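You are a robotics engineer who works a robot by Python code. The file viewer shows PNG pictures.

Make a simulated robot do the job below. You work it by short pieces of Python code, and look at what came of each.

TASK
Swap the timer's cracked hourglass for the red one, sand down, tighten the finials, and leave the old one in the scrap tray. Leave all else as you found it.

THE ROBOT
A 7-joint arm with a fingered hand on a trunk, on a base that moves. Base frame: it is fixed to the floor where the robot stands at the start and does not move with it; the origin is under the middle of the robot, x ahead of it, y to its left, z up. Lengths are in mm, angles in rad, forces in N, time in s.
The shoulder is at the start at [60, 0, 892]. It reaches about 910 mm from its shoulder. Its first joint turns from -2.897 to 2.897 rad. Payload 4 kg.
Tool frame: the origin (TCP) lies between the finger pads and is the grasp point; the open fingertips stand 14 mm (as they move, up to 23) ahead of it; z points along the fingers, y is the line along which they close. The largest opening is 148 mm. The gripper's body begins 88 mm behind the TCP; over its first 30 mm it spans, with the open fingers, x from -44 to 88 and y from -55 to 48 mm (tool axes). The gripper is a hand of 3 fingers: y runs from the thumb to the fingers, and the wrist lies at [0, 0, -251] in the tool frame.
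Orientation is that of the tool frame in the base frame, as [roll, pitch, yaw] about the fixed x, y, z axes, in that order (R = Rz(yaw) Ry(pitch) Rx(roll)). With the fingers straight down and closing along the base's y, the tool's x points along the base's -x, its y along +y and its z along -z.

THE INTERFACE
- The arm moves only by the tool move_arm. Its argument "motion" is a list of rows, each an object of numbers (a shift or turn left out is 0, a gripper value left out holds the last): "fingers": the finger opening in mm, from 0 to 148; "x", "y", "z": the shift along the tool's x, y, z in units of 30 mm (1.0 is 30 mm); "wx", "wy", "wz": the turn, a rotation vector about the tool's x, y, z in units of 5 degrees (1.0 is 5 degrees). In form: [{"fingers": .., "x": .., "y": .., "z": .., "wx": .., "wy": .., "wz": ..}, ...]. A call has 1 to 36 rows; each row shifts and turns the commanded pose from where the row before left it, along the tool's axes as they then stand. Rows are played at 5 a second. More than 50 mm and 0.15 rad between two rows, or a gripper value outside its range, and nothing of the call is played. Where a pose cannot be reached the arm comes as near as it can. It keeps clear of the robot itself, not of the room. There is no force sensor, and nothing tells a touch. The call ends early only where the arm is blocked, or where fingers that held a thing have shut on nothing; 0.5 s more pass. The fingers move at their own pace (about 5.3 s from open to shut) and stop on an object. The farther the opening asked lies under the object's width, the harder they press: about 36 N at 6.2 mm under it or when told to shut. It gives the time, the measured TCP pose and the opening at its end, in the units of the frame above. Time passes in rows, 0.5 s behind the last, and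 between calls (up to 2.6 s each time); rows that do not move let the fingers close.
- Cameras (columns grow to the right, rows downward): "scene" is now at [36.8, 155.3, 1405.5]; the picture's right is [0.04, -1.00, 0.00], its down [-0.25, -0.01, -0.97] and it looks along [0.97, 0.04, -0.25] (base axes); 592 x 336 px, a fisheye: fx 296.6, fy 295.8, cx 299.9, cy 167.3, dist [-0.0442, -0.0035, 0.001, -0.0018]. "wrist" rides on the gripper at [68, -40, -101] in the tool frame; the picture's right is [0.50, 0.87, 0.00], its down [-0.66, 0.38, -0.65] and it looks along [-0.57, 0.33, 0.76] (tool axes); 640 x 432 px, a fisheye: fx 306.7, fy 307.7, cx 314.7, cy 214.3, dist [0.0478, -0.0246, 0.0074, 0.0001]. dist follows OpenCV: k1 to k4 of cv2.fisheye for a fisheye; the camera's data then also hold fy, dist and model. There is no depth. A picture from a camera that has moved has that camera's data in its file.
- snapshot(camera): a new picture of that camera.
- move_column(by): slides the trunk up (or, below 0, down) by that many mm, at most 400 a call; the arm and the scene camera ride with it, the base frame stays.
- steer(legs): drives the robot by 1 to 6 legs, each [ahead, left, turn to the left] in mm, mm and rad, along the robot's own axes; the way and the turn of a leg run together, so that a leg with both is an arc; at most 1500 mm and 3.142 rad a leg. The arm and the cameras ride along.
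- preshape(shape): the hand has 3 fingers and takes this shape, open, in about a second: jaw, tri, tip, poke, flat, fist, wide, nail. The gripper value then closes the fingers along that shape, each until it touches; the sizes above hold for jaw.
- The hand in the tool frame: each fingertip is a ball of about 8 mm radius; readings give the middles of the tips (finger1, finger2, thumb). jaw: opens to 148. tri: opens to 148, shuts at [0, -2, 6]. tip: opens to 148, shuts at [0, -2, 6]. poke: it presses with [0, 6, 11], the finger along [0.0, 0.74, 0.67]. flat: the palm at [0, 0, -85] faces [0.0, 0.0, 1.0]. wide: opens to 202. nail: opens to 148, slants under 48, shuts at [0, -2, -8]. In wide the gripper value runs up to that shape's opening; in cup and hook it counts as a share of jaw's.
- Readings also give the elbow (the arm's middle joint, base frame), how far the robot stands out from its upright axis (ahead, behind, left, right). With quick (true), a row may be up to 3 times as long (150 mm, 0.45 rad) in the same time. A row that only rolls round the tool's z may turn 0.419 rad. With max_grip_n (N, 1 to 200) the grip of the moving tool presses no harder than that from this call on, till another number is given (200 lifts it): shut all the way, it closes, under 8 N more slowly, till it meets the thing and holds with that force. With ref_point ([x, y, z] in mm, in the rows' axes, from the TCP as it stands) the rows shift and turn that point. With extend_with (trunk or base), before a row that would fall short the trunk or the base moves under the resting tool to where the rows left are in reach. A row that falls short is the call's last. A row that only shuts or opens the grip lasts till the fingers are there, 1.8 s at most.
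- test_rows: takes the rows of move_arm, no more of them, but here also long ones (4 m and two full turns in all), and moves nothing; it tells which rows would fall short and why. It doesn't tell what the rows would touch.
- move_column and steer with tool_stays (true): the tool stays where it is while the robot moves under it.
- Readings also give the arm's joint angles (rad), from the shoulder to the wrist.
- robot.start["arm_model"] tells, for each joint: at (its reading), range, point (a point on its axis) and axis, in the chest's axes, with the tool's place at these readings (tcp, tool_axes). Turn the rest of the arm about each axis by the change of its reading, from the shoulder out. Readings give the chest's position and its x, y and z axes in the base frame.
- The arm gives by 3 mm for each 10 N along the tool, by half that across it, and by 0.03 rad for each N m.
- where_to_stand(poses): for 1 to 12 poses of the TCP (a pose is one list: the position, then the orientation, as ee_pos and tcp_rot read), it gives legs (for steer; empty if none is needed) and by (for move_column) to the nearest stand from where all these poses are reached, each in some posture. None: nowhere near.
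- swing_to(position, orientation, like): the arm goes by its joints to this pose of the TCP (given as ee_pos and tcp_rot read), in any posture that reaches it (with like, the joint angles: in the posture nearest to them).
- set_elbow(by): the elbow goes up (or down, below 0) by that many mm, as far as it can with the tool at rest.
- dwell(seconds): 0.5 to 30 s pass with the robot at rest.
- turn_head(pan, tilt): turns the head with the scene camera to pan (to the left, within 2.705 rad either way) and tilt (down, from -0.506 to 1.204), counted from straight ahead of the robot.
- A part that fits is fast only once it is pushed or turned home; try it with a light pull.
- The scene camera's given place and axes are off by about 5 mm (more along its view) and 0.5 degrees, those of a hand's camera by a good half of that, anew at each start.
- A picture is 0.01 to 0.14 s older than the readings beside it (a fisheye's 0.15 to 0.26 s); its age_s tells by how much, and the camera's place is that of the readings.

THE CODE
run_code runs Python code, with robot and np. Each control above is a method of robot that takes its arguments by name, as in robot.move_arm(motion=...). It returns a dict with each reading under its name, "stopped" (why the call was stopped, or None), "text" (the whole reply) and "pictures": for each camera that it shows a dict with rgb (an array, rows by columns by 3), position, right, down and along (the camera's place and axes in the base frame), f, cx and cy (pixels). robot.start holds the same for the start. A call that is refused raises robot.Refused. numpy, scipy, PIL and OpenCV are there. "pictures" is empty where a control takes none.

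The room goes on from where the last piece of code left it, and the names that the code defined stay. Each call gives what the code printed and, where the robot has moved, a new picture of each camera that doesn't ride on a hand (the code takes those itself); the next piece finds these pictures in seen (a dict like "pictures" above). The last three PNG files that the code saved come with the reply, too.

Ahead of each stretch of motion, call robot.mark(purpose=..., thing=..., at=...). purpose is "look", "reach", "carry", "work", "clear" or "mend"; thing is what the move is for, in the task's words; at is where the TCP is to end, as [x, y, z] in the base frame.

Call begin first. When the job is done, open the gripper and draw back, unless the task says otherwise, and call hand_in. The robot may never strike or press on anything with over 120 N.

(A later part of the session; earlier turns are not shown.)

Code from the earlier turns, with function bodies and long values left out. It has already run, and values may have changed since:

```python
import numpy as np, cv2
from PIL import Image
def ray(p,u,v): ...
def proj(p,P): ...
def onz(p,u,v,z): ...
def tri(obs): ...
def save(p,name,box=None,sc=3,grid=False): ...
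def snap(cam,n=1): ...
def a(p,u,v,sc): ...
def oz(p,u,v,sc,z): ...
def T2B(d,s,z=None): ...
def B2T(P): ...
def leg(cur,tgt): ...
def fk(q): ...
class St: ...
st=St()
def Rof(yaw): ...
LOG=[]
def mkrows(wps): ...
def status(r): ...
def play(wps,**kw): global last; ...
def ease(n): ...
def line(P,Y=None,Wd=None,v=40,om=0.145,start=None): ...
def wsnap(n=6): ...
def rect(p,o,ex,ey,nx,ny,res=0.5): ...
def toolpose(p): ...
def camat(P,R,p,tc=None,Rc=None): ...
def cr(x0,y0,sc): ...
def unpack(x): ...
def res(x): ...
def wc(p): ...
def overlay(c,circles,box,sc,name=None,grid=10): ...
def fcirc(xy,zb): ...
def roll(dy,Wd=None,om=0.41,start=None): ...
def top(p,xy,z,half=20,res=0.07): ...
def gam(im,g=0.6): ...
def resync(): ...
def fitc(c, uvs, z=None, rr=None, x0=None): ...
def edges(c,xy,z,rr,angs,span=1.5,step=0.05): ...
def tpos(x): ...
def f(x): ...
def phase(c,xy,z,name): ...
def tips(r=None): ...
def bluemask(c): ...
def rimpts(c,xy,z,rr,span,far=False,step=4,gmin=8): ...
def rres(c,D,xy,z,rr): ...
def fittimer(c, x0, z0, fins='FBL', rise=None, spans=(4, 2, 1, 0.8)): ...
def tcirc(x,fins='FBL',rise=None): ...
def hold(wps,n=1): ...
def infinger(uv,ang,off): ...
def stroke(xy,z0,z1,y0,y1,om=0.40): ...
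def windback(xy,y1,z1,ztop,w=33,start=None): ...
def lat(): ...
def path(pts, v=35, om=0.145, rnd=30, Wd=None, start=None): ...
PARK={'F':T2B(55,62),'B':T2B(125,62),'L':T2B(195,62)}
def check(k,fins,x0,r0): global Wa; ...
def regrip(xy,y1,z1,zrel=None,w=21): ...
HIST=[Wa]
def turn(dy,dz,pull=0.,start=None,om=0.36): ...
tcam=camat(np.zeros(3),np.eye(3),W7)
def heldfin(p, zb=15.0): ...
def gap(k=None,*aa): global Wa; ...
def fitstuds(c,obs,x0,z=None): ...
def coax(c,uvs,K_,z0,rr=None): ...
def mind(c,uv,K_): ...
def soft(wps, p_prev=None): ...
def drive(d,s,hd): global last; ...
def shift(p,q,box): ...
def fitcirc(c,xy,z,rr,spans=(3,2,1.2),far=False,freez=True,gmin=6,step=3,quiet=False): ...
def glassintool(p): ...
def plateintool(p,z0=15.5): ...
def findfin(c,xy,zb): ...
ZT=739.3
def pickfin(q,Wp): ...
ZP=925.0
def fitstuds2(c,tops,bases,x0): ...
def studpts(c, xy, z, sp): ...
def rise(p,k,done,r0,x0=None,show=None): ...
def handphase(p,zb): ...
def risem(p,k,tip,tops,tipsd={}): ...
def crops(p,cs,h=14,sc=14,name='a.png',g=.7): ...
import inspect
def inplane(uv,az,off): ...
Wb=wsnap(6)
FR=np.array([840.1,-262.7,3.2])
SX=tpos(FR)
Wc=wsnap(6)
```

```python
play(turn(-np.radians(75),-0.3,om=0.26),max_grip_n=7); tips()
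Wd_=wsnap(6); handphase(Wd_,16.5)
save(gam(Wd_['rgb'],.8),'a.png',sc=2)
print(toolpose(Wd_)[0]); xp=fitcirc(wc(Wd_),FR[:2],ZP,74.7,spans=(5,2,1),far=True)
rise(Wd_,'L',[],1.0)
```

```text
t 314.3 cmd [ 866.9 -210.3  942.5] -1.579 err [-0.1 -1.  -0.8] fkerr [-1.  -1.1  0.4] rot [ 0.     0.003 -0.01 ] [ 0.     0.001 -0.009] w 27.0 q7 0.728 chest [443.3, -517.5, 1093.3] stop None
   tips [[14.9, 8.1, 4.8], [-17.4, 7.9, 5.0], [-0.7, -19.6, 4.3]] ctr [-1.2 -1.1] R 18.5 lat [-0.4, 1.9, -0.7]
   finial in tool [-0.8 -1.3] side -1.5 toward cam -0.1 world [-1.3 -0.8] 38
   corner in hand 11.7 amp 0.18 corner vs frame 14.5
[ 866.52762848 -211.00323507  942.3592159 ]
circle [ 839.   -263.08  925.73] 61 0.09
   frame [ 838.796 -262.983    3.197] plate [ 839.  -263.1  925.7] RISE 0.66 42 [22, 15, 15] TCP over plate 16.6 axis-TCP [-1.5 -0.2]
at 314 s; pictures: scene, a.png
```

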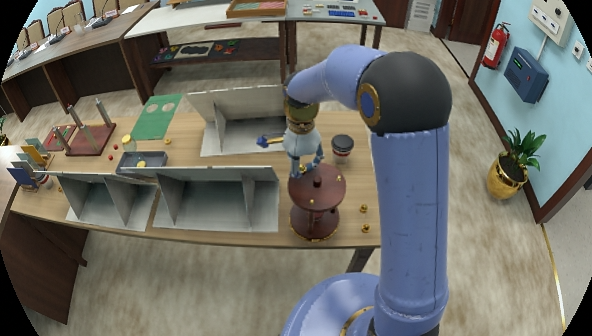

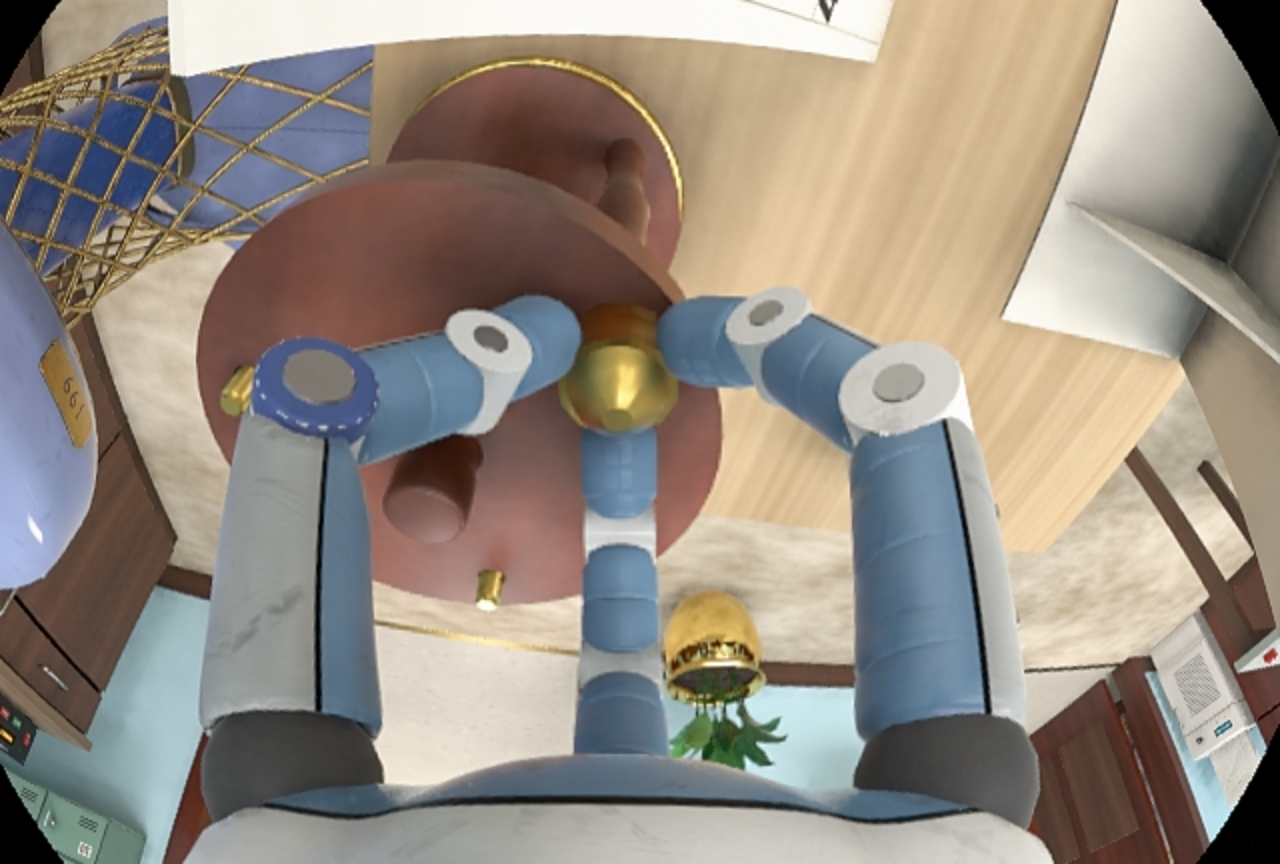

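```python
def check(k,done,r0=0.5,zb=17.,sv=True):
    Wp=wsnap(6); tips(); handphase(Wp,zb)
    if sv: save(gam(Wp['rgb'],.8),'a.png',sc=1.5)
    try: rise(Wp,k,done,r0)
    except Exception as e: print('rise',e)
    return Wp
play(turn(-np.radians(105),0.1,om=0.26),max_grip_n=7); We=check('L',[])
```

```text
t 316.6 cmd [ 866.9 -210.3  942.6] -3.411 err [0.  0.1 0.3] fkerr [-0.9  0.8  0.2] rot [ 0.003  0.    -0.003] [ 0.002 -0.001 -0.004] w 25.2 q7 2.365 chest [443.8, -517.0, 1092.1] stop None
   tips [[15.2, 9.5, 5.8], [-17.8, 6.0, 5.0], [0.2, -17.3, 4.0]] ctr [-0.6  0.7] R 18.0 lat [0.6, 3.7, 0.2]
   finial in tool [ 1.7 -1.1] side -0.2 toward cam 2.0 world [1.9 0.7] 30
   corner in hand 7.7 amp 0.1 corner vs frame 3.5
   frame [ 838.815 -263.632    3.203] plate [ 838.5 -263.6  925.6] RISE 1.24 29 [13, 4, 15] TCP over plate 17.2 axis-TCP [-1.9 -1.7]
at 317 s; pictures: scene, a.png
```

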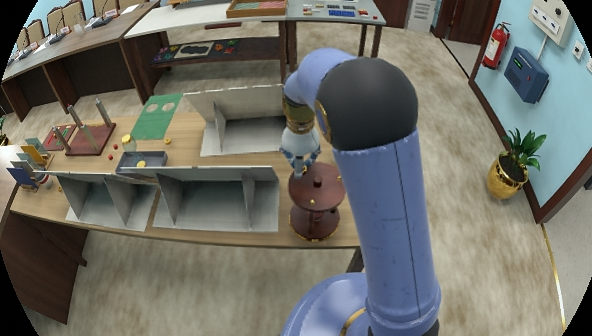

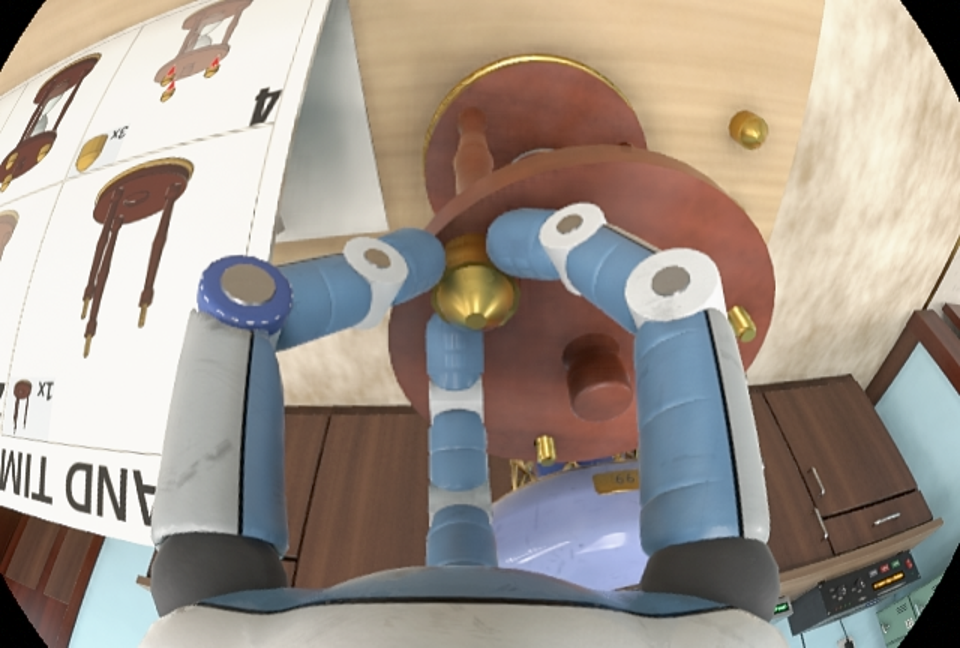

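```python
crops(We,[(316,213),(365,305),(498,220)])
ims=[]
for p in (Wb,Wc,Wd_,We):
    save(gam(p['rgb'],.7),'tmp_.bmp',(265,135,360,230),6,10);ims.append(np.array(Image.open('tmp_.bmp')))
Image.fromarray(np.vstack([np.hstack(ims[:2]),np.hstack(ims[2:])])).save('b.png')
print(last['text'])
```

```text
clock: 316.6
ee_pos: [866.9, -210.2, 942.9]
tcp_rot: [-3.139, 0.001, -0.273]
width: 25.2
shape: jaw
fingertips: [[15.2, 9.5, 5.8], [-17.8, 6.0, 5.0], [0.2, -17.3, 4.0]]
joint angles: [-0.557, 0.511, -0.291, 1.765, 0.183, 0.89, 2.365]
elbow: [630.0, -350.7, 1369.2]
joints allow a turn about the tool's z of: [1.396, -6.283]
trunk travel left (down, up): [-527.0, 63.0]
robot x, y, heading: [441.9, -512.2, 0.335]
stands out: [609.0, 350.0, 329.0, 307.0]
chest position: [443.8, -517.0, 1092.1]
chest axes: [[0.9446, 0.3282, -0.0003], [-0.3282, 0.9446, -0.0001], [0.0002, 0.0002, 1.0]]
head pan, tilt: [-0.002, 0.902]
at 317 s; pictures: a.png, b.png
```

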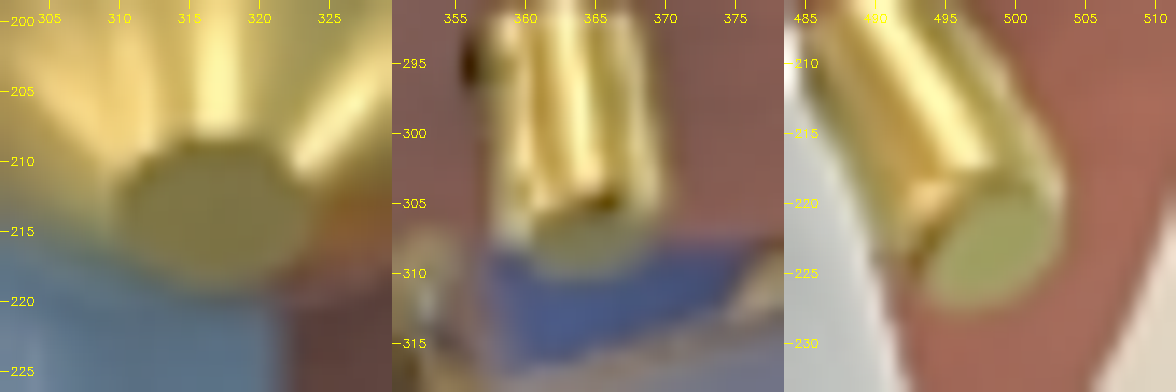

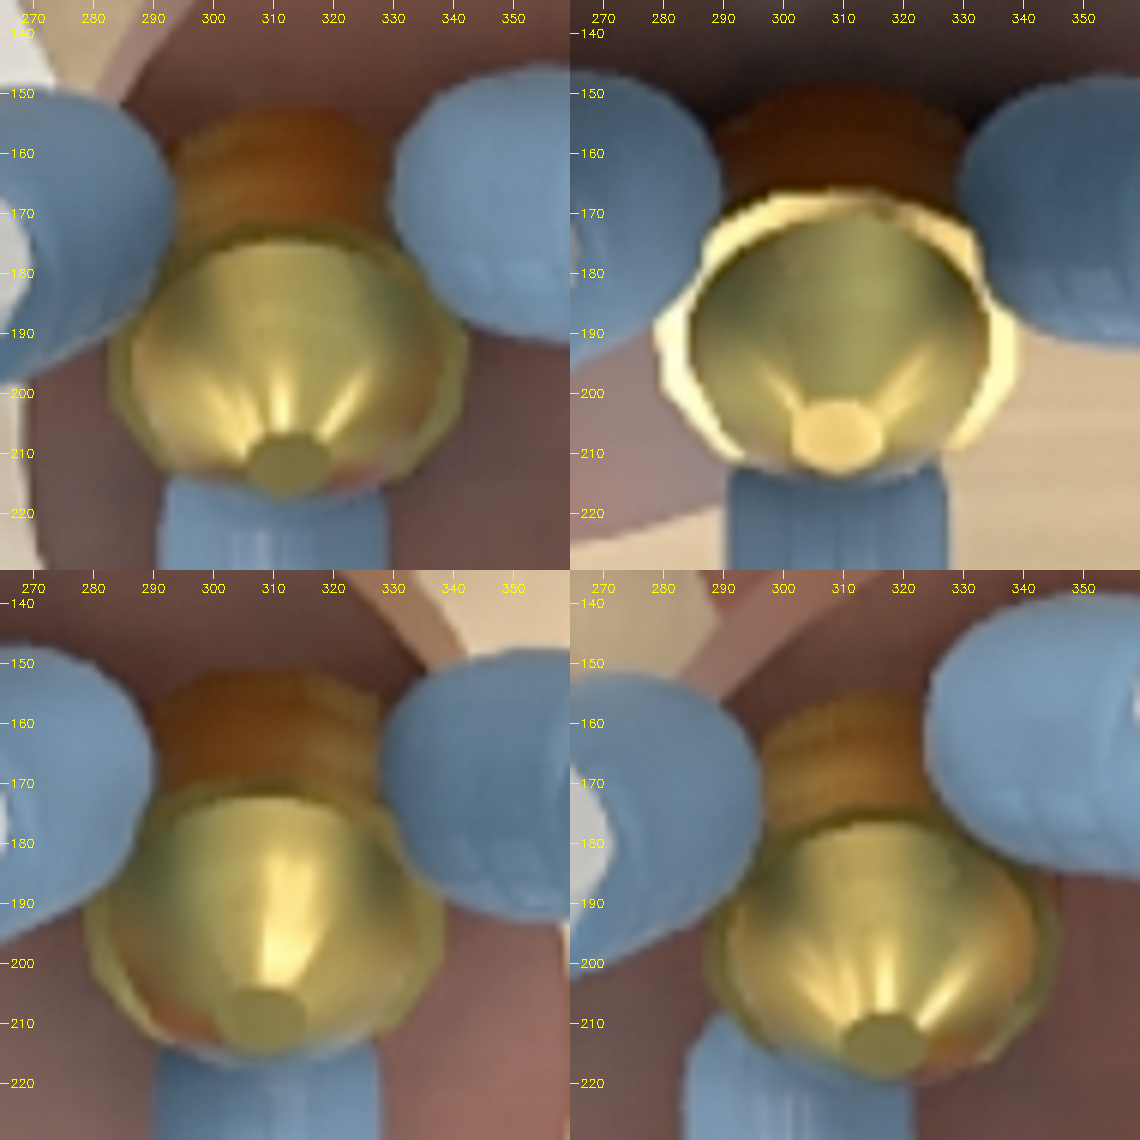

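```python
risem(We,'L',(316.6,213.6),{'F':(364.5,307.8),'B':(498.3,223.0)})
for p,uv in ((Wb,(312.4,211.8)),(Wc,(309,207)),(Wd_,(308,209.2)),(We,(316.6,213.6))):
    ct=dict(tcam); zt=toolpose(p)[0][2]-925.7-24.7
    print([onz(ct,*uv,zt-r)[:2].round(1) for r in (0,1,2)])
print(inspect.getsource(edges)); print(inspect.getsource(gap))
for h in HIST[:3]: print(type(h), [type(x) for x in h] if isinstance(h,(list,tuple)) else h.keys())
for p_,y_,r_ in LOG:
    if p_[2]>935 and p_[2]<952 and 20.5<r_['width']<30:
        t=np.array(r_['fingertips']);print(r_['clock'],p_.round(1),round(y_,2),r_['width'],np.array([-t[i,0]*np.sin(a_)+t[i,1]*np.cos(a_) for i,a_ in enumerate(np.radians([30,150,-90]))]).round(1),np.hypot(t[:,0],t[:,1]).round(1))
```

```text
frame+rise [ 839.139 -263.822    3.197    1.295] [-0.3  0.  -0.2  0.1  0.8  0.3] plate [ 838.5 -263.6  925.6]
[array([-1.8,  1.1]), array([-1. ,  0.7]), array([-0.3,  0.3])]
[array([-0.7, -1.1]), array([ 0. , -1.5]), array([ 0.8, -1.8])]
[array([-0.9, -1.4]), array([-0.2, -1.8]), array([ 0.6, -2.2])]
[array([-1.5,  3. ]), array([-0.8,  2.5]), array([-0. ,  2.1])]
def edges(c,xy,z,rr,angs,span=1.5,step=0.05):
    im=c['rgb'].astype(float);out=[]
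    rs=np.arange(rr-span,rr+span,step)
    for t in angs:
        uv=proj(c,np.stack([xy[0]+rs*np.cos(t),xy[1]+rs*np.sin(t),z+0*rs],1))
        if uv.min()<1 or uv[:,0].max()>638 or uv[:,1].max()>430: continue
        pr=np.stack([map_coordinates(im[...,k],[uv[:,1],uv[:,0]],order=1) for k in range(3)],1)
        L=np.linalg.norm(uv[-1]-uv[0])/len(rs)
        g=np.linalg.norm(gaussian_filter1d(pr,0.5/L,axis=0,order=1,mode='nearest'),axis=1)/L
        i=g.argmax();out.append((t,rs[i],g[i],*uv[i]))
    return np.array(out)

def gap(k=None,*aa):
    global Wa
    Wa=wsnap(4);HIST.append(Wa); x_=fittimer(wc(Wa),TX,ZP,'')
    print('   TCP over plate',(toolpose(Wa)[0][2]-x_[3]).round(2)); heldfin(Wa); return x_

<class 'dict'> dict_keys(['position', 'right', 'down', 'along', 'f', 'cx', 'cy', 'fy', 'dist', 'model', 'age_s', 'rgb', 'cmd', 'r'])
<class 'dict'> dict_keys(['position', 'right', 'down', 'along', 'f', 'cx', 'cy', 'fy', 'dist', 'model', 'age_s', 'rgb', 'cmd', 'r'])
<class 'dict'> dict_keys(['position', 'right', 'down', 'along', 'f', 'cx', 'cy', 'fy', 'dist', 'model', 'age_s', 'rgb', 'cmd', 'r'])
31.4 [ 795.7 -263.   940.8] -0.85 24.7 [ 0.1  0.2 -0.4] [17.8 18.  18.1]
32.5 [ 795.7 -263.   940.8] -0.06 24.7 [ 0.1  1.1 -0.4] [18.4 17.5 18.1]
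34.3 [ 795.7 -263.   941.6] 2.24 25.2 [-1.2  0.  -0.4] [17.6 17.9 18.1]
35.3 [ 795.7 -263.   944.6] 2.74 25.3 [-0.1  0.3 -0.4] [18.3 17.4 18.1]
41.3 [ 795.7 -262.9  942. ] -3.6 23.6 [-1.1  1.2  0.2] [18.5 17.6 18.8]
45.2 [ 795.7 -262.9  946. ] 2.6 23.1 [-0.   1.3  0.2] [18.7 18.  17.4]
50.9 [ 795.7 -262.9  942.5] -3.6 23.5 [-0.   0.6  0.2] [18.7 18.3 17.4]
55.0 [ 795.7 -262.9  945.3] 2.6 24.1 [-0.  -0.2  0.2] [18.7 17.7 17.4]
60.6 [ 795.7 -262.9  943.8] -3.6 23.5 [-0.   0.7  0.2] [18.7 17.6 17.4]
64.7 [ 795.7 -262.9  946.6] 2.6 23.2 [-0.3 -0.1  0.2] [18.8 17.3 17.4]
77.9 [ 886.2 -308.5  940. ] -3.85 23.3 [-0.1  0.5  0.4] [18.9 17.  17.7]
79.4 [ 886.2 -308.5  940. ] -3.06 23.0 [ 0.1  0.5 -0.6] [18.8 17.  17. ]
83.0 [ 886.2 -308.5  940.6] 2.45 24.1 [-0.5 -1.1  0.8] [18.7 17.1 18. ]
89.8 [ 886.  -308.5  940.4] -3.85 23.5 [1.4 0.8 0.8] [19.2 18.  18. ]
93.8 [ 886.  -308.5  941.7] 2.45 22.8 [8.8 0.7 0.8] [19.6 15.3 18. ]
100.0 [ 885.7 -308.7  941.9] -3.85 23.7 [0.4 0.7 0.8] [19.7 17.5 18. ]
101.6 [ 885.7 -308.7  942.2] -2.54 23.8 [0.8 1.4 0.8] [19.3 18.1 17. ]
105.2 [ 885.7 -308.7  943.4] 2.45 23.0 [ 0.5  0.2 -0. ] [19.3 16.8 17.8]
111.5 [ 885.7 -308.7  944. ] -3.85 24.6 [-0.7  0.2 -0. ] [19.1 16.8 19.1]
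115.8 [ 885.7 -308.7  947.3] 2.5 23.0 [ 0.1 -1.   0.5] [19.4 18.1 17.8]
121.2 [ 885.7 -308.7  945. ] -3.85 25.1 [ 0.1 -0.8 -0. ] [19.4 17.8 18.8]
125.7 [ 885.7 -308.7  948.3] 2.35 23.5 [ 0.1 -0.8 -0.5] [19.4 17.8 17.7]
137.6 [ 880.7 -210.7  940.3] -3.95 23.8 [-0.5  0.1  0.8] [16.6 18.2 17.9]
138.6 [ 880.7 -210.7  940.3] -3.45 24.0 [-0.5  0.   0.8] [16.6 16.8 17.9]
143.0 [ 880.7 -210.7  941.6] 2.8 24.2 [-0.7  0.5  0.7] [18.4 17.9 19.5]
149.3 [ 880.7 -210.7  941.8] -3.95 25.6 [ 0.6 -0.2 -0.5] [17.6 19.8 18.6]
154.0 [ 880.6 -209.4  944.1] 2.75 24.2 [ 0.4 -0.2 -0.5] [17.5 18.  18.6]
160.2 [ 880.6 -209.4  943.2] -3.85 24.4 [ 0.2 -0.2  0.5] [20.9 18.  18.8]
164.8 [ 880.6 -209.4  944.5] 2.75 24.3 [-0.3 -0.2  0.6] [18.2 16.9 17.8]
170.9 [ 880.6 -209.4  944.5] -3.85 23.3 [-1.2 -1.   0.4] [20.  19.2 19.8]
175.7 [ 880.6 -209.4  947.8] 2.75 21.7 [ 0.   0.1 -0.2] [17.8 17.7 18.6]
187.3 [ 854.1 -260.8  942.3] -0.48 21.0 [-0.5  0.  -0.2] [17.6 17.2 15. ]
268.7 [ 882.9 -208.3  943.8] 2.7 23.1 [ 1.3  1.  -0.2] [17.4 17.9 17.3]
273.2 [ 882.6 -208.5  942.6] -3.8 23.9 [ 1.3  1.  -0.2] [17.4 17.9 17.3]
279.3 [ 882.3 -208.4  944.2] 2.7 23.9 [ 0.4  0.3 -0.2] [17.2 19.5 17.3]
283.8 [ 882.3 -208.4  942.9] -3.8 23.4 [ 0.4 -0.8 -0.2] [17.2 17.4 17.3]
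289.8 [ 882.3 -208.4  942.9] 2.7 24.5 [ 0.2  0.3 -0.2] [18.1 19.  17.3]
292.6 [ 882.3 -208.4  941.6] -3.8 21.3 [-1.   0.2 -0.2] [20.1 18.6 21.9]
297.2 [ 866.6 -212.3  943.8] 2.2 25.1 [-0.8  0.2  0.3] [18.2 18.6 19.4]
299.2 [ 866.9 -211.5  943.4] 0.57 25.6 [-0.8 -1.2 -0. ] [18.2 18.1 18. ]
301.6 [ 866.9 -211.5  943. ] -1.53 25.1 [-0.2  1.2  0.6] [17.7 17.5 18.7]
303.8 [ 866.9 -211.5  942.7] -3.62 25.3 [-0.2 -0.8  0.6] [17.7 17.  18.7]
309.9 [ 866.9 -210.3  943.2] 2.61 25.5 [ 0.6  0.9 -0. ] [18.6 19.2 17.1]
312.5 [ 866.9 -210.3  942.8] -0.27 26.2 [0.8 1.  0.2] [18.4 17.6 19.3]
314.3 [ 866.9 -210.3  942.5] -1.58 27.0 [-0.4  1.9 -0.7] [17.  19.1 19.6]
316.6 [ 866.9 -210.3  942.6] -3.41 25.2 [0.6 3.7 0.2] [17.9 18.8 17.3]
at 317 s; pictures: none, as the robot has not moved
```

```python
FR=np.array([839.0,-263.4,3.2]); SX=tpos(FR)
xy=np.array([865.9,-211.6])
robot.mark(purpose='work',thing='finial',at=[865.9,-211.6,942.6])
play(regrip(xy,2.66,942.8,942.6,w=21),max_grip_n=8); Wf=check('L',[],zb=16.8)
crops(Wf,[(312,210),(395,295),(514,185)],name='b.png')
```

```text
t 322.3 cmd [ 865.9 -211.6  942.8] 2.66 err [ 0.  -0.1 -0.2] fkerr [-1.3  0.3  0.3] rot [-0.001  0.002 -0.001] [-0.     0.001 -0.001] w 24.4 q7 -2.972 chest [443.8, -517.2, 1091.7] stop None
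   tips [[16.1, 9.2, 4.9], [-15.8, 9.6, 4.7], [0.0, -19.3, 5.0]] ctr [ 0.  -0.5] R 18.8 lat [-0.1, -0.4, -0.0]
   finial in tool [-0.3 -0.3] side -0.4 toward cam -0.1 world [-0.1  0.4] 46
   corner in hand 6.6 amp 0.15 corner vs frame 22.4
   frame [ 839.856 -263.176    3.21 ] plate [ 839.5 -262.8  925.7] RISE -0.19 35 [25, 13, 16] TCP over plate 17.1 axis-TCP [-0.1  0.4]
at 322 s; pictures: scene, a.png, b.png
```

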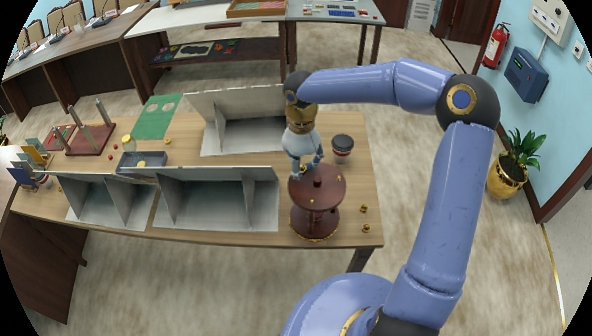

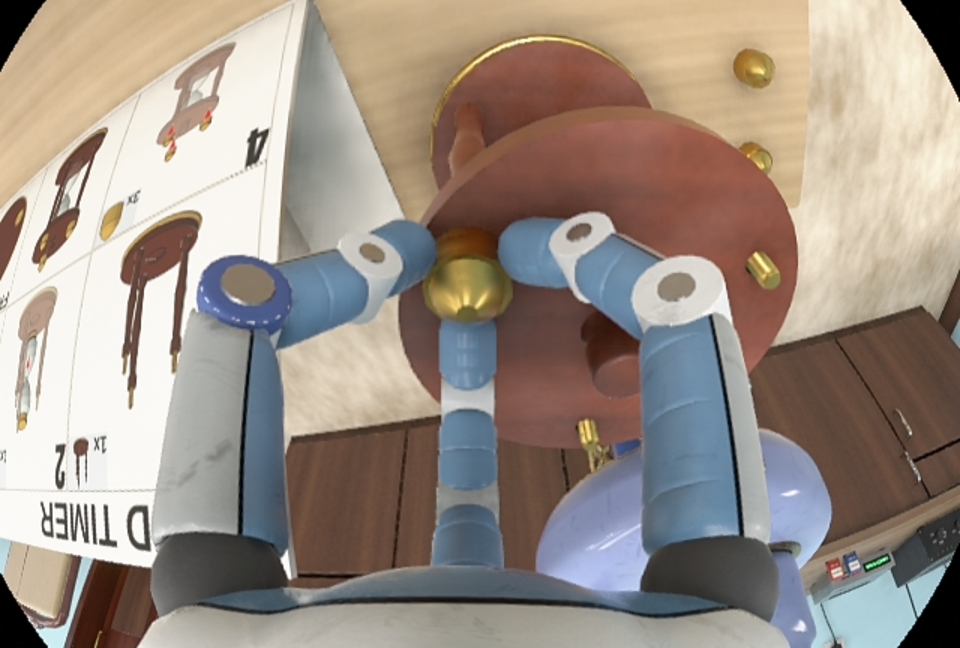

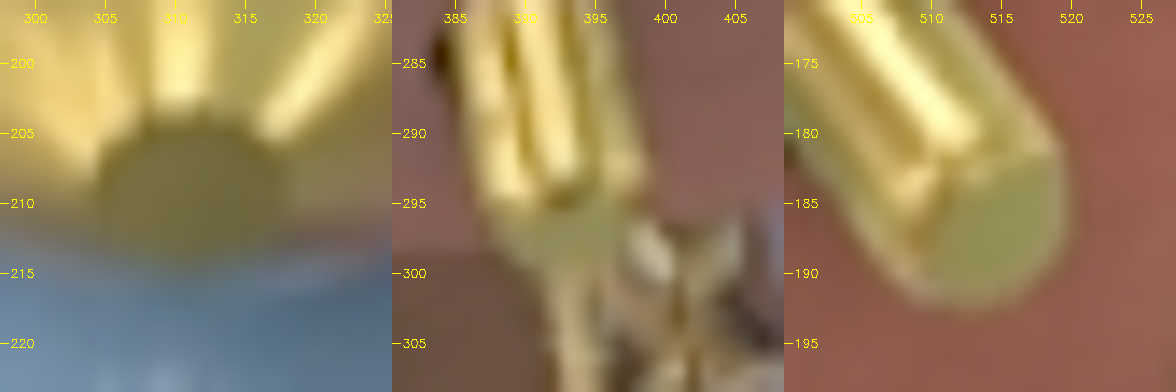

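```python
risem(Wf,'L',(311,208.7),{'F':(393.5,297.2),'B':(514.8,187.0)})
play(turn(-np.radians(45),0.,om=0.22),max_grip_n=8); Wg=check('L',[],zb=17)
def quad(ps,name='b.png'):
    ims=[]
    for p in ps:
        save(gam(p['rgb'],.7),'tmp_.bmp',(265,135,360,230),6,10);ims.append(np.array(Image.open('tmp_.bmp')))
    Image.fromarray(np.hstack(ims)).save(name)
quad([Wf,Wg])
```

```text
frame+rise [ 840.096 -262.98     3.207    0.607] [-0.2 -0.  -0.   0.2  0.4  0.1] plate [ 839.5 -262.8  925.7]
t 323.8 cmd [ 865.9 -211.6  942.8] 1.875 err [ 0.4 -0.2  0.1] fkerr [-0.4 -0.6  0.2] rot [0.003 0.    0.005] [0.003 0.001 0.004] w 23.5 q7 -2.3 chest [443.9, -517.2, 1091.7] stop None
   tips [[16.7, 7.6, 5.3], [-15.8, 9.6, 4.7], [0.2, -18.7, 4.6]] ctr [-0.1 -0.2] R 18.5 lat [-1.8, -0.4, 0.2]
   finial in tool [-0.6  0. ] side -0.3 toward cam -0.5 world [-0.2  0.6] 37
   corner in hand 23.8 amp 0.19 corner vs frame 20.2
   frame [ 839.91  -263.036    3.206] plate [ 839.7 -263.1  925.8] RISE -0.32 33 [24, 9, 16] TCP over plate 17.1 axis-TCP [-0.3  0.8]
at 324 s; pictures: scene, a.png, b.png
```

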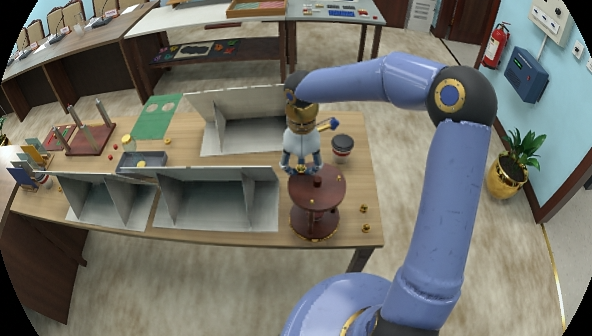

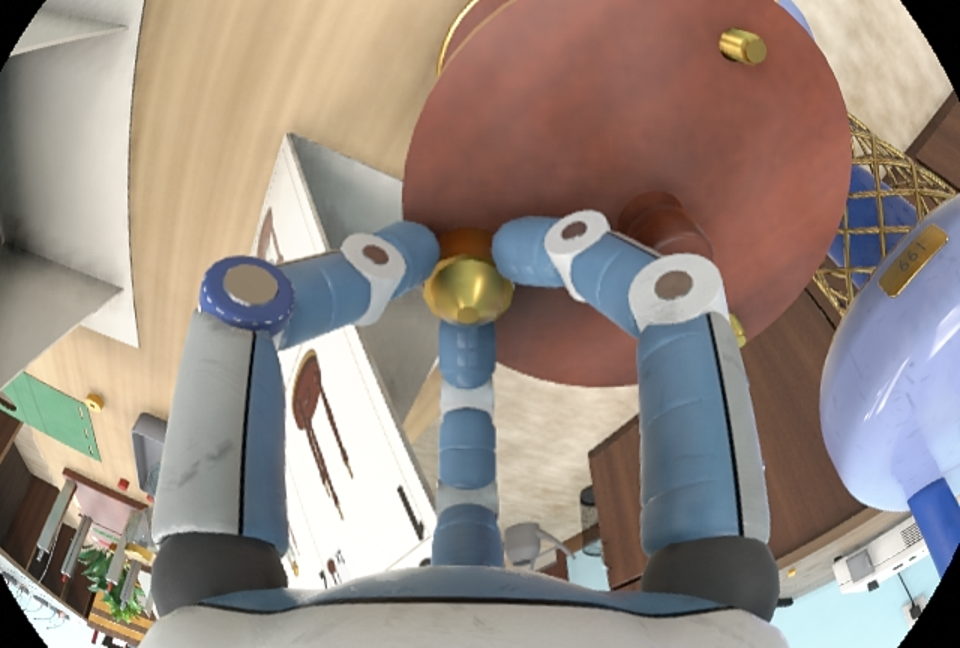

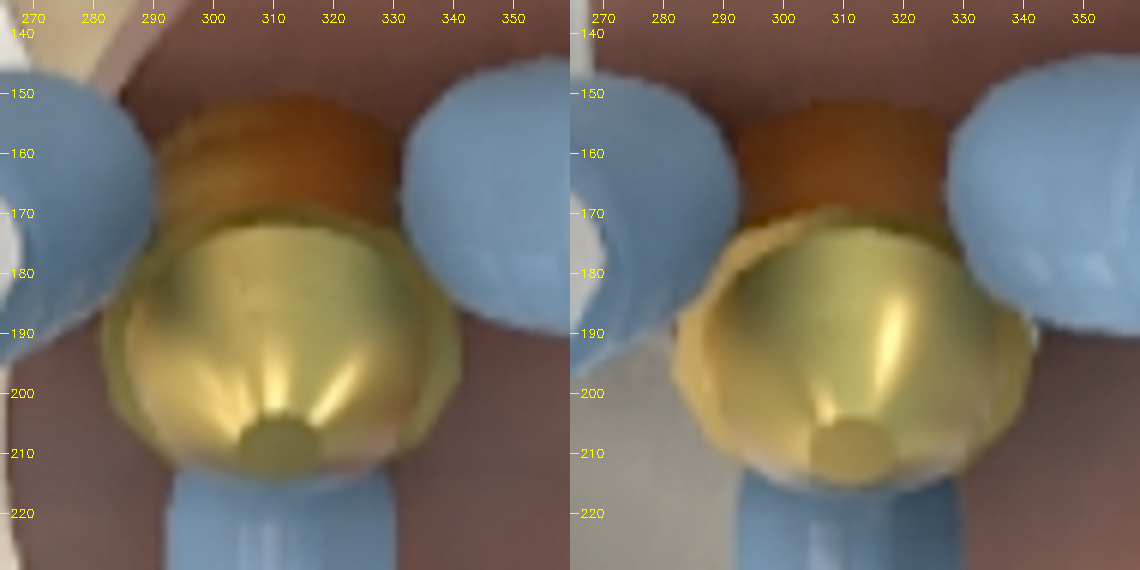

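```python
def snug(deg,n=4):
    e=np.array([0.18,0.45,0.72,0.93,1.0]) if n==4 else np.array([0.3,0.65,0.92,1.0])
    return [(st.p.copy(),st.yaw,None)]+[(st.p.copy(),st.yaw-np.radians(deg)*t,None) for t in e]
play(snug(45),max_grip_n=14); Wh=check('L',[],zb=17); quad([Wg,Wh])
```

```text
t 325.5 cmd [ 865.9 -211.6  942.8] 1.089 err [-2.3  1.  -0.3] fkerr [-2.5  1.1  0.1] rot [-0.004 -0.002  0.014] [-0.002 -0.001  0.014] w 22.9 q7 -1.623 chest [443.4, -517.1, 1091.7] stop None
   tips [[14.6, 10.3, 5.2], [-11.4, 10.6, 4.3], [-0.4, -19.2, 6.7]] ctr [ 1.5 -1.6] R 17.7 lat [1.6, -3.5, -0.4]
   finial in tool [-0.1 -1.7] side -1.5 toward cam 0.7 world [ 1.5 -0.7] 40
   corner in hand 22.3 amp 0.21 corner vs frame 6.7
   frame [ 840.443 -263.014    3.212] plate [ 839.9 -263.2  925.8] RISE -0.84 30 [22, 15, 0] TCP over plate 17.0 axis-TCP [1.6 0. ]
at 325 s; pictures: scene, a.png, b.png
```

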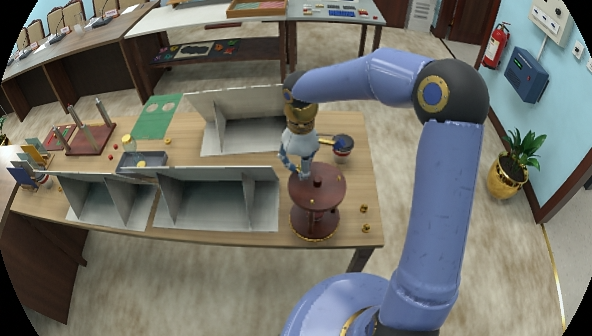

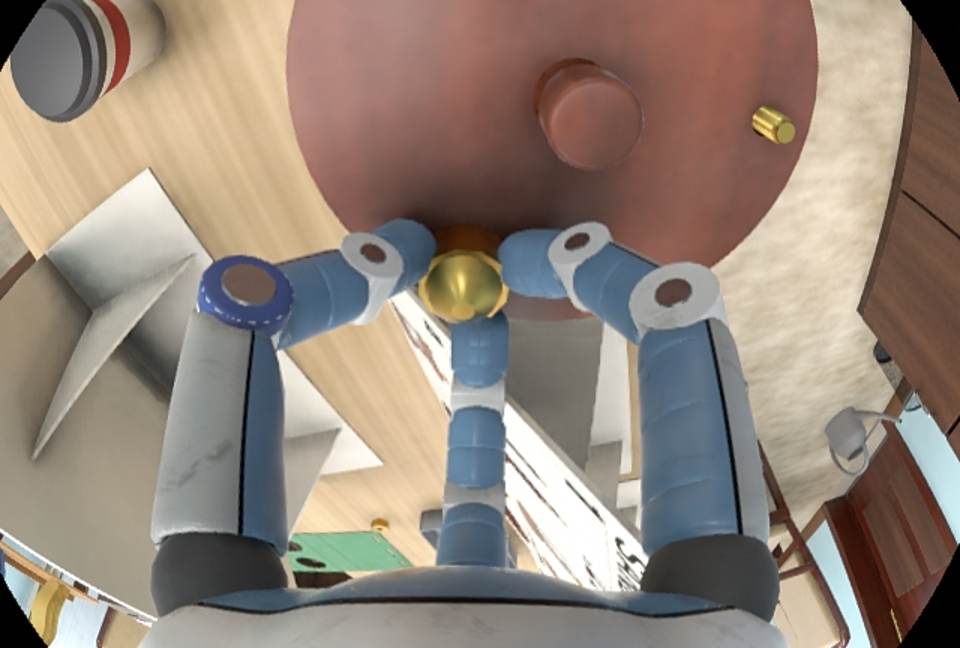

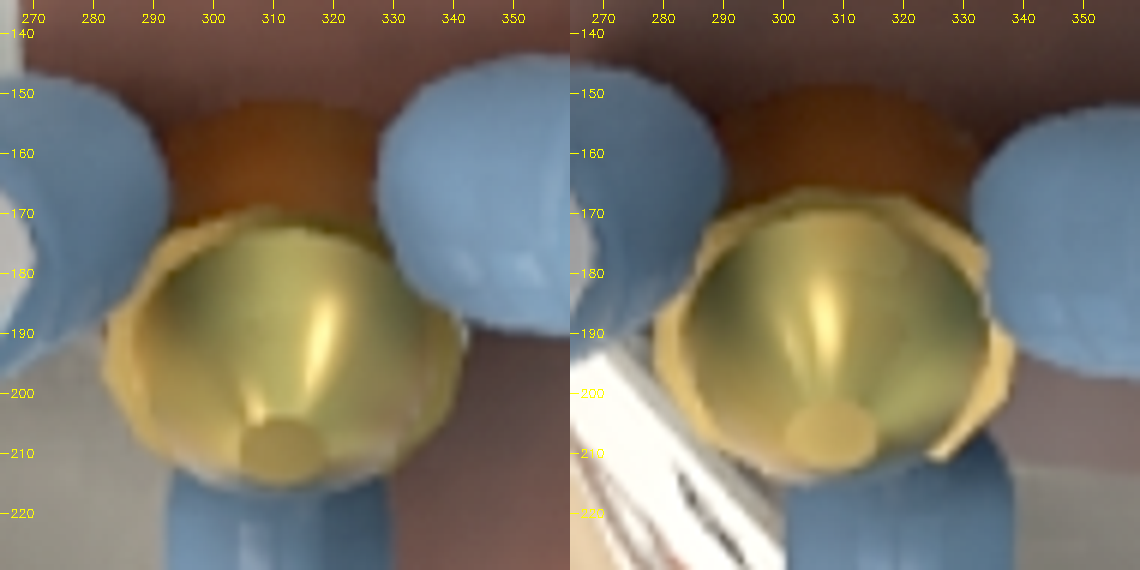

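```python
play(snug(20,3)[1:],max_grip_n=15); Wi=check('L',[],zb=17); quad([Wh,Wi])
```

```text
t 326.8 cmd [ 865.9 -211.6  942.8] 0.74 err [ 0.8 -1.5  0.3] fkerr [-0.4 -0.8  0.7] rot [-0.004 -0.002 -0.002] [-0.004 -0.003  0.002] w 22.6 q7 -1.314 chest [443.8, -516.7, 1092.0] stop None
   tips [[15.9, 9.0, 5.4], [-16.8, 0.5, 3.2], [-0.4, -16.0, 3.8]] ctr [0.5 1.3] R 17.3 lat [-0.2, 8.0, -0.4]
   finial in tool [-0.9  1.6] side 0.9 toward cam -1.6 world [-0.4  1.8] 43
   corner in hand 0.2 amp 0.17 corner vs frame 8.9
   frame [ 840.105 -262.322    3.205] plate [ 839.5 -262.   926. ] RISE 0.23 34 [25, 16, 0] TCP over plate 17.1 axis-TCP [-0.2  2. ]
at 327 s; pictures: scene, a.png, b.png
```

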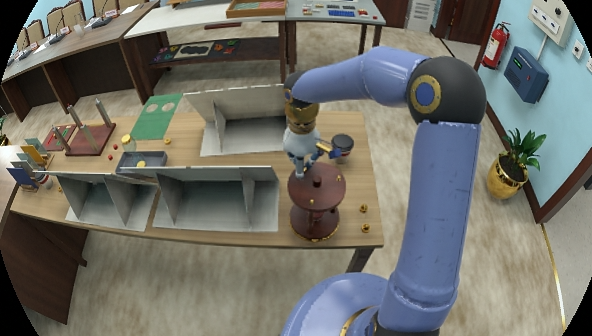

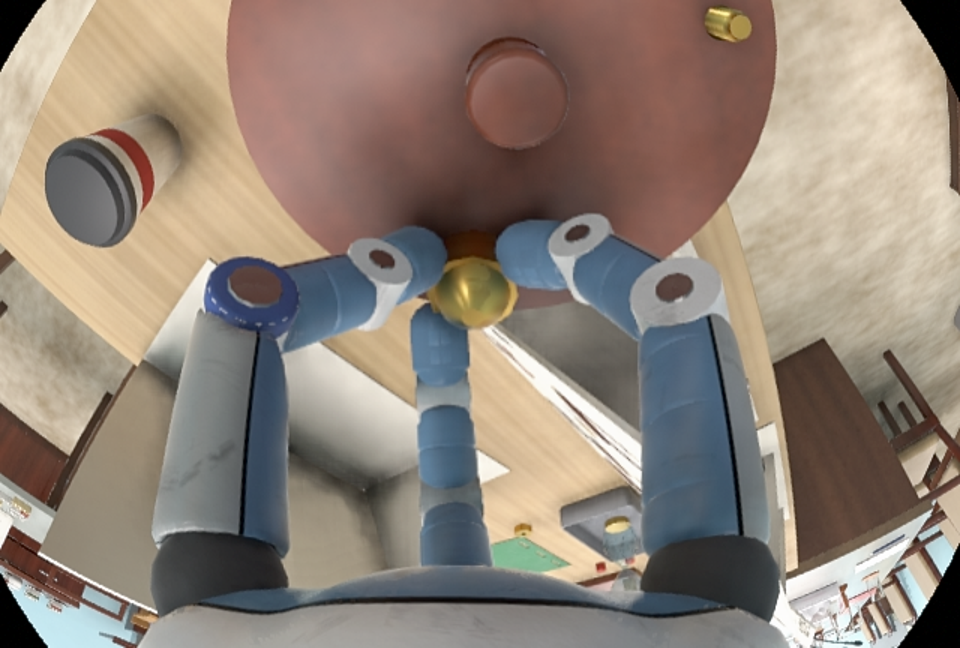

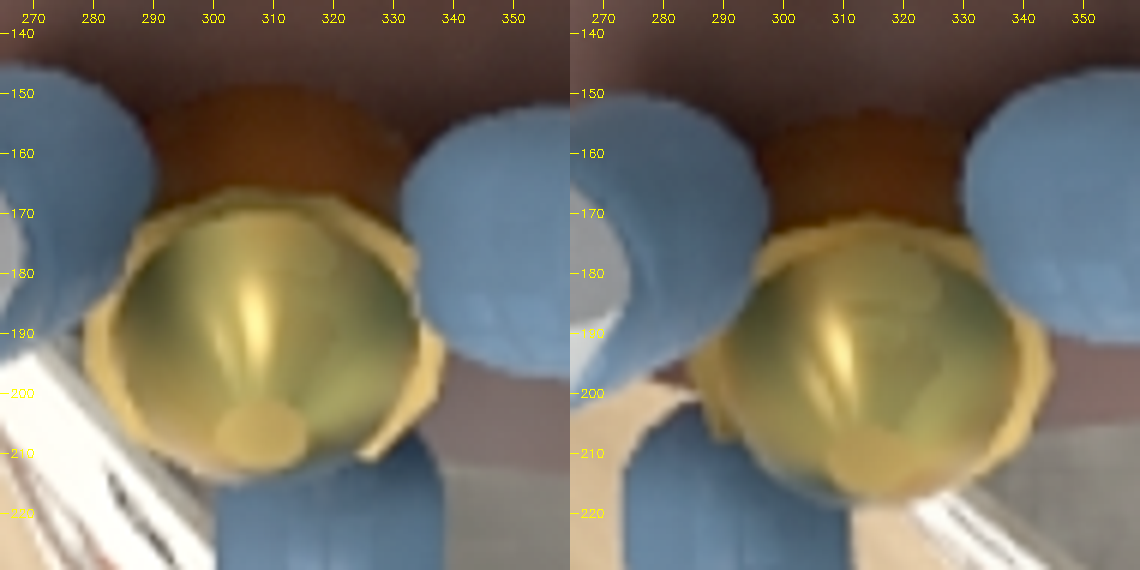

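```python
P=np.array([866.1,-211.2,942.6])
play([(P,st.yaw+0.05,31),(P,st.yaw+0.05,21)],max_grip_n=19); Wj=check('L',[],zb=17,sv=False)
play(snug(24,3)[1:],max_grip_n=19); Wk=check('L',[],zb=17); quad([Wj,Wk])
```

```text
t 328.0 cmd [ 866.1 -211.2  942.6] 0.79 err [-1.   1.  -0.4] fkerr [-1.2 -0.3  0.5] rot [-0.006 -0.003 -0.001] [-0.005 -0.003 -0.   ] w 22.7 q7 -1.353 chest [443.6, -516.4, 1092.0] stop None
   tips [[16.1, 7.7, 5.0], [-16.7, 7.5, 4.5], [0.0, -18.5, 4.1]] ctr [-0.3 -0.3] R 18.2 lat [-1.4, 1.9, -0.0]
   finial in tool [-0.6 -0.6] side -0.8 toward cam -0.2 world [0.8 0. ] 45
   corner in hand 4.3 amp 0.16 corner vs frame 7.6
   frame [ 840.808 -262.586    3.211] plate [ 840.2 -262.5  925.6] RISE -0.56 37 [24, 16, 0] TCP over plate 17.0 axis-TCP [0.9 0.5]
t 329.3 cmd [ 866.1 -211.2  942.6] 0.371 err [ 0.7  1.6 -1.3] fkerr [0.2 1.4 0.4] rot [-0.    -0.004  0.005] [ 0.    -0.004  0.005] w 22.2 q7 -0.995 chest [443.9, -516.5, 1092.0] stop None
   tips [[16.0, 9.4, 5.9], [-16.4, 1.1, 2.6], [0.2, -16.7, 5.3]] ctr [1.  0.7] R 17.4 lat [0.1, 7.2, 0.2]
   finial in tool [ 1.1 -0.4] side 0.2 toward cam 1.1 world [-0.9 -0.7] 43
   corner in hand 11.9 amp 0.17 corner vs frame 6.0
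   frame [ 839.558 -262.223    3.195] plate [ 839.3 -262.5  925.6] RISE -0.78 36 [22, 0, 15] TCP over plate 16.7 axis-TCP [-0.6 -0.3]
at 329 s; pictures: scene, a.png, b.png
```

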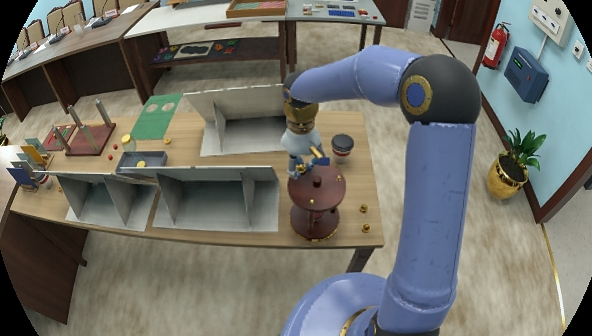

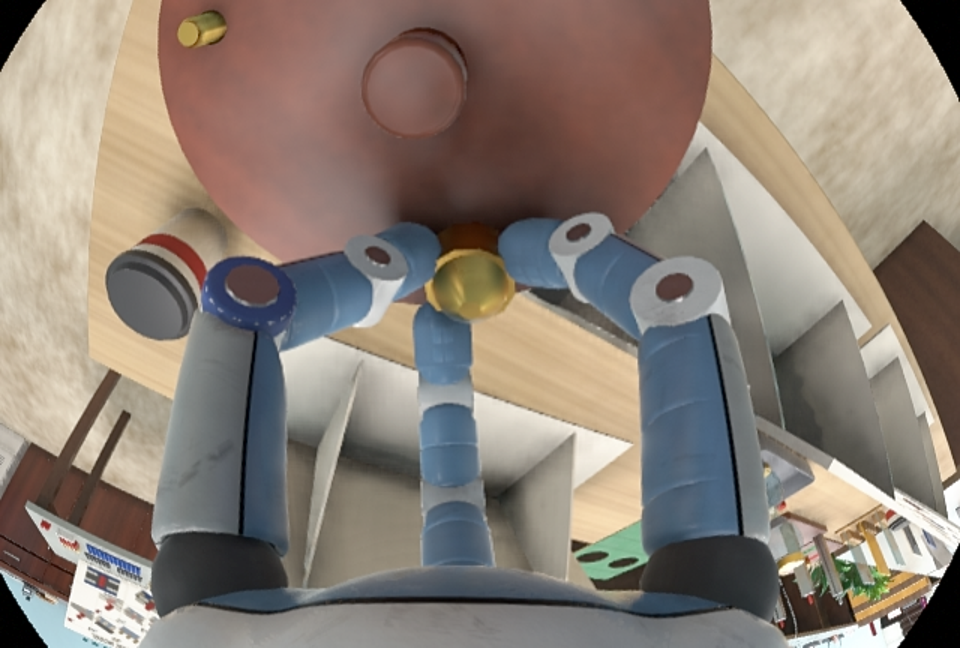

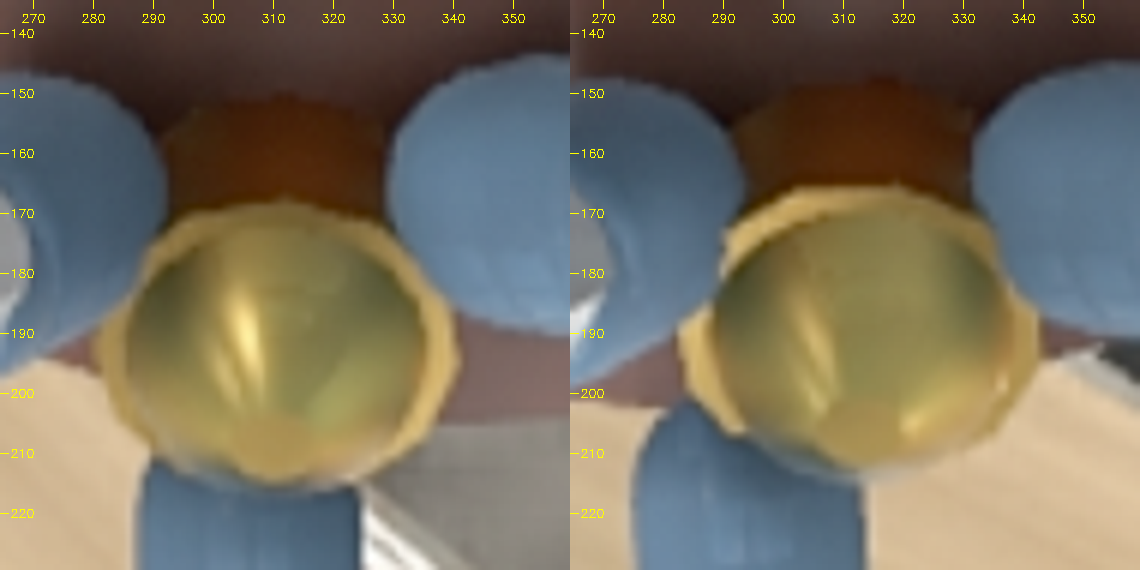

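```python
FR=np.array([839.7,-262.6,3.203]); SX=tpos(FR); print(B2T(FR[:2]) if B2T.__code__.co_argcount==1 else B2T(*FR[:2]), PARK)
robot.mark(purpose='clear',thing='finial',at=[866,-211,975])
play([(st.p.copy(),st.yaw,35)],max_grip_n=7)
PB=np.r_[PARK['B'][:2],782]
robot.mark(purpose='reach',thing='finial',at=list(np.r_[PARK['B'][:2],754.]))
wp=path([(np.r_[st.p[:2],990],st.yaw+0.1),(np.array(T2B(125,72,990)),1.3),(PB,1.35)],v=38,rnd=30)
print(len(wp)); print(np.array([w[0] for w in wp]).round(0))
play(wp)
W=wsnap(8); q=findfin(wc(W),PARK['B'],ZT); print(q); save(W,'a.png',sc=1.5)
```

```text
[ 90.8 219.2] {'F': array([ 853.49503737, -423.19048561]), 'B': array([ 920.16692357, -401.86304811]), 'L': array([ 986.83880977, -380.53561061]), 'P': array([1017.41314648, -180.72017093])}
t 330.8 cmd [ 866.1 -211.2  942.6] 0.371 err [-2.1  1.5 -0.3] fkerr [-2.2  1.6 -0.3] rot [-0.    -0.003  0.005] [ 0.    -0.002  0.004] w 33.9 q7 -0.993 chest [443.5, -516.3, 1092.0] stop None
13
[[ 866. -211.  961.]
 [ 870. -226.  988.]
 [ 879. -257.  990.]
 [ 888. -288.  990.]
 [ 897. -320.  990.]
 [ 905. -351.  990.]
 [ 914. -382.  985.]
 [ 918. -394.  951.]
 [ 918. -396.  914.]
 [ 919. -398.  876.]
 [ 919. -399.  838.]
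 [ 920. -401.  801.]
 [ 920. -402.  782.]]
t 334.0 cmd [ 920.2 -401.9  782. ] 1.35 err [ 0.9 -0.1 -2.1] fkerr [ 0.1 -1.7 -1.7] rot [0.003 0.003 0.002] [ 0.001  0.004 -0.001] w 34.2 q7 -2.103 chest [444.3, -518.3, 1093.5] stop None
   finial at [ 920.5 -401.8] 84
[ 920.5370878  -401.84326351]
at 334 s; pictures: scene, a.png
```

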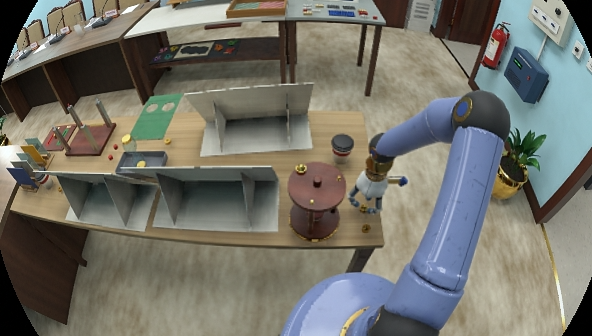

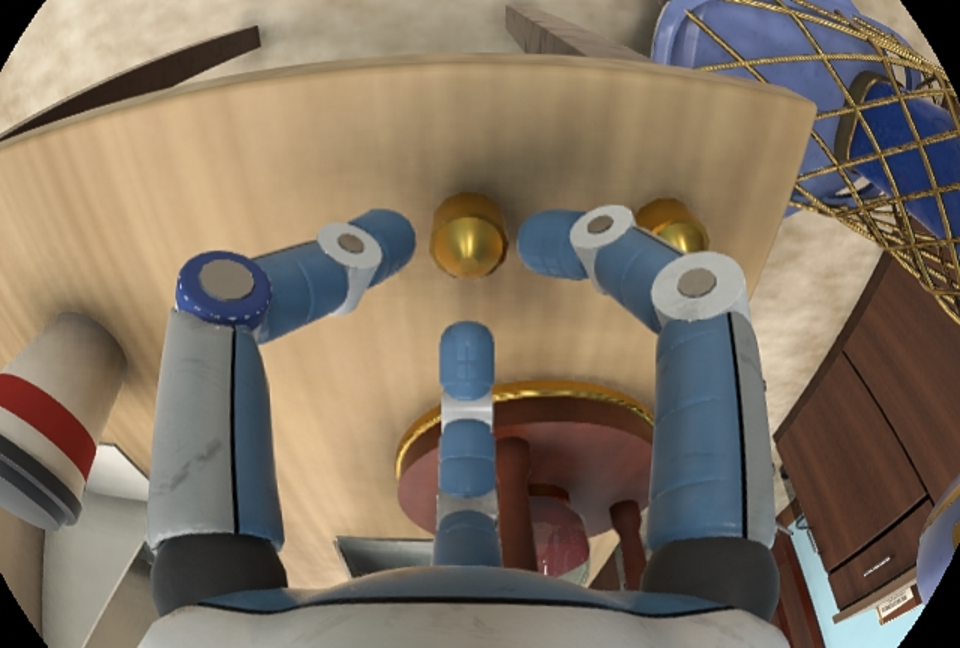

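```python
P=np.r_[q+[-0.3,0.6],754.8]
play(soft(line(P,v=12))+[(P,st.yaw,21)],max_grip_n=7);tips();assert last['width']>21.5
zb=toolpose(wsnap(1))[0][2]-ZT; print('zb',zb)
tg=SX['B']+[1.0,0.2]
robot.mark(purpose='carry',thing='finial',at=[tg[0],tg[1],944.])
wp=soft(path([(np.r_[P[:2],900],1.65),(np.r_[P[:2],988],2.05),(np.r_[tg,988],2.4),(np.r_[tg,968],2.45)],v=36,rnd=25))
print(len(wp)); play(wp)
W=wsnap(8); hq=heldfin(W,zb); save(gam(W['rgb'],.8),'a.png',sc=2); xp=fitcirc(wc(W),FR[:2],ZP,74.7,spans=(5,2,1),far=True)
c=wc(W); print({k:(proj(c,np.r_[v,ZP]).round(1),proj(c,np.r_[v,ZP+11.2]).round(1)) for k,v in SX.items()},proj(c,np.r_[SX['L'],ZP+24.7]))
save(gam(W['rgb'],.6),'b.png',(285,125,340,175),14,5)
```

```text
t 336.1 cmd [ 920.2 -401.2  754.8] 1.35 err [ 0.1 -0.4 -1.2] fkerr [ 0.8 -1.5  0.7] rot [ 0.003 -0.    -0.   ] [ 0.003 -0.    -0.001] w 24.4 q7 -2.07 chest [444.3, -518.4, 1093.4] stop None
   tips [[15.2, 9.4, 4.9], [-17.0, 9.0, 5.4], [0.0, -17.4, 4.6]] ctr [-0.8  0.8] R 18.2 lat [0.5, 0.7, -0.0]
zb 15.34479505506522
13
t 339.0 cmd [ 872.7 -310.8  968. ] 2.45 err [-0.8  0.7 -0.2] fkerr [0.2 0.3 1.5] rot [-0.  0. -0.] [ 0.001 -0.     0.   ] w 23.6 q7 -2.892 chest [444.4, -518.4, 1093.5] stop None
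   finial in tool [-0.2  0.3] side 0.2 toward cam -0.3 world [-0.4 -0.1] 40
circle [ 839.56 -263.6   926.29] 54 0.08
{'F': (array([274.7, 264.8]), array([273.3, 276.8])), 'B': (array([313.9, 148.1]), array([313.8, 158.7])), 'L': (array([157.6, 185.4]), array([150.7, 196.4]))} [141.80853757 211.04165688]
at 339 s; pictures: scene, a.png, b.png
```

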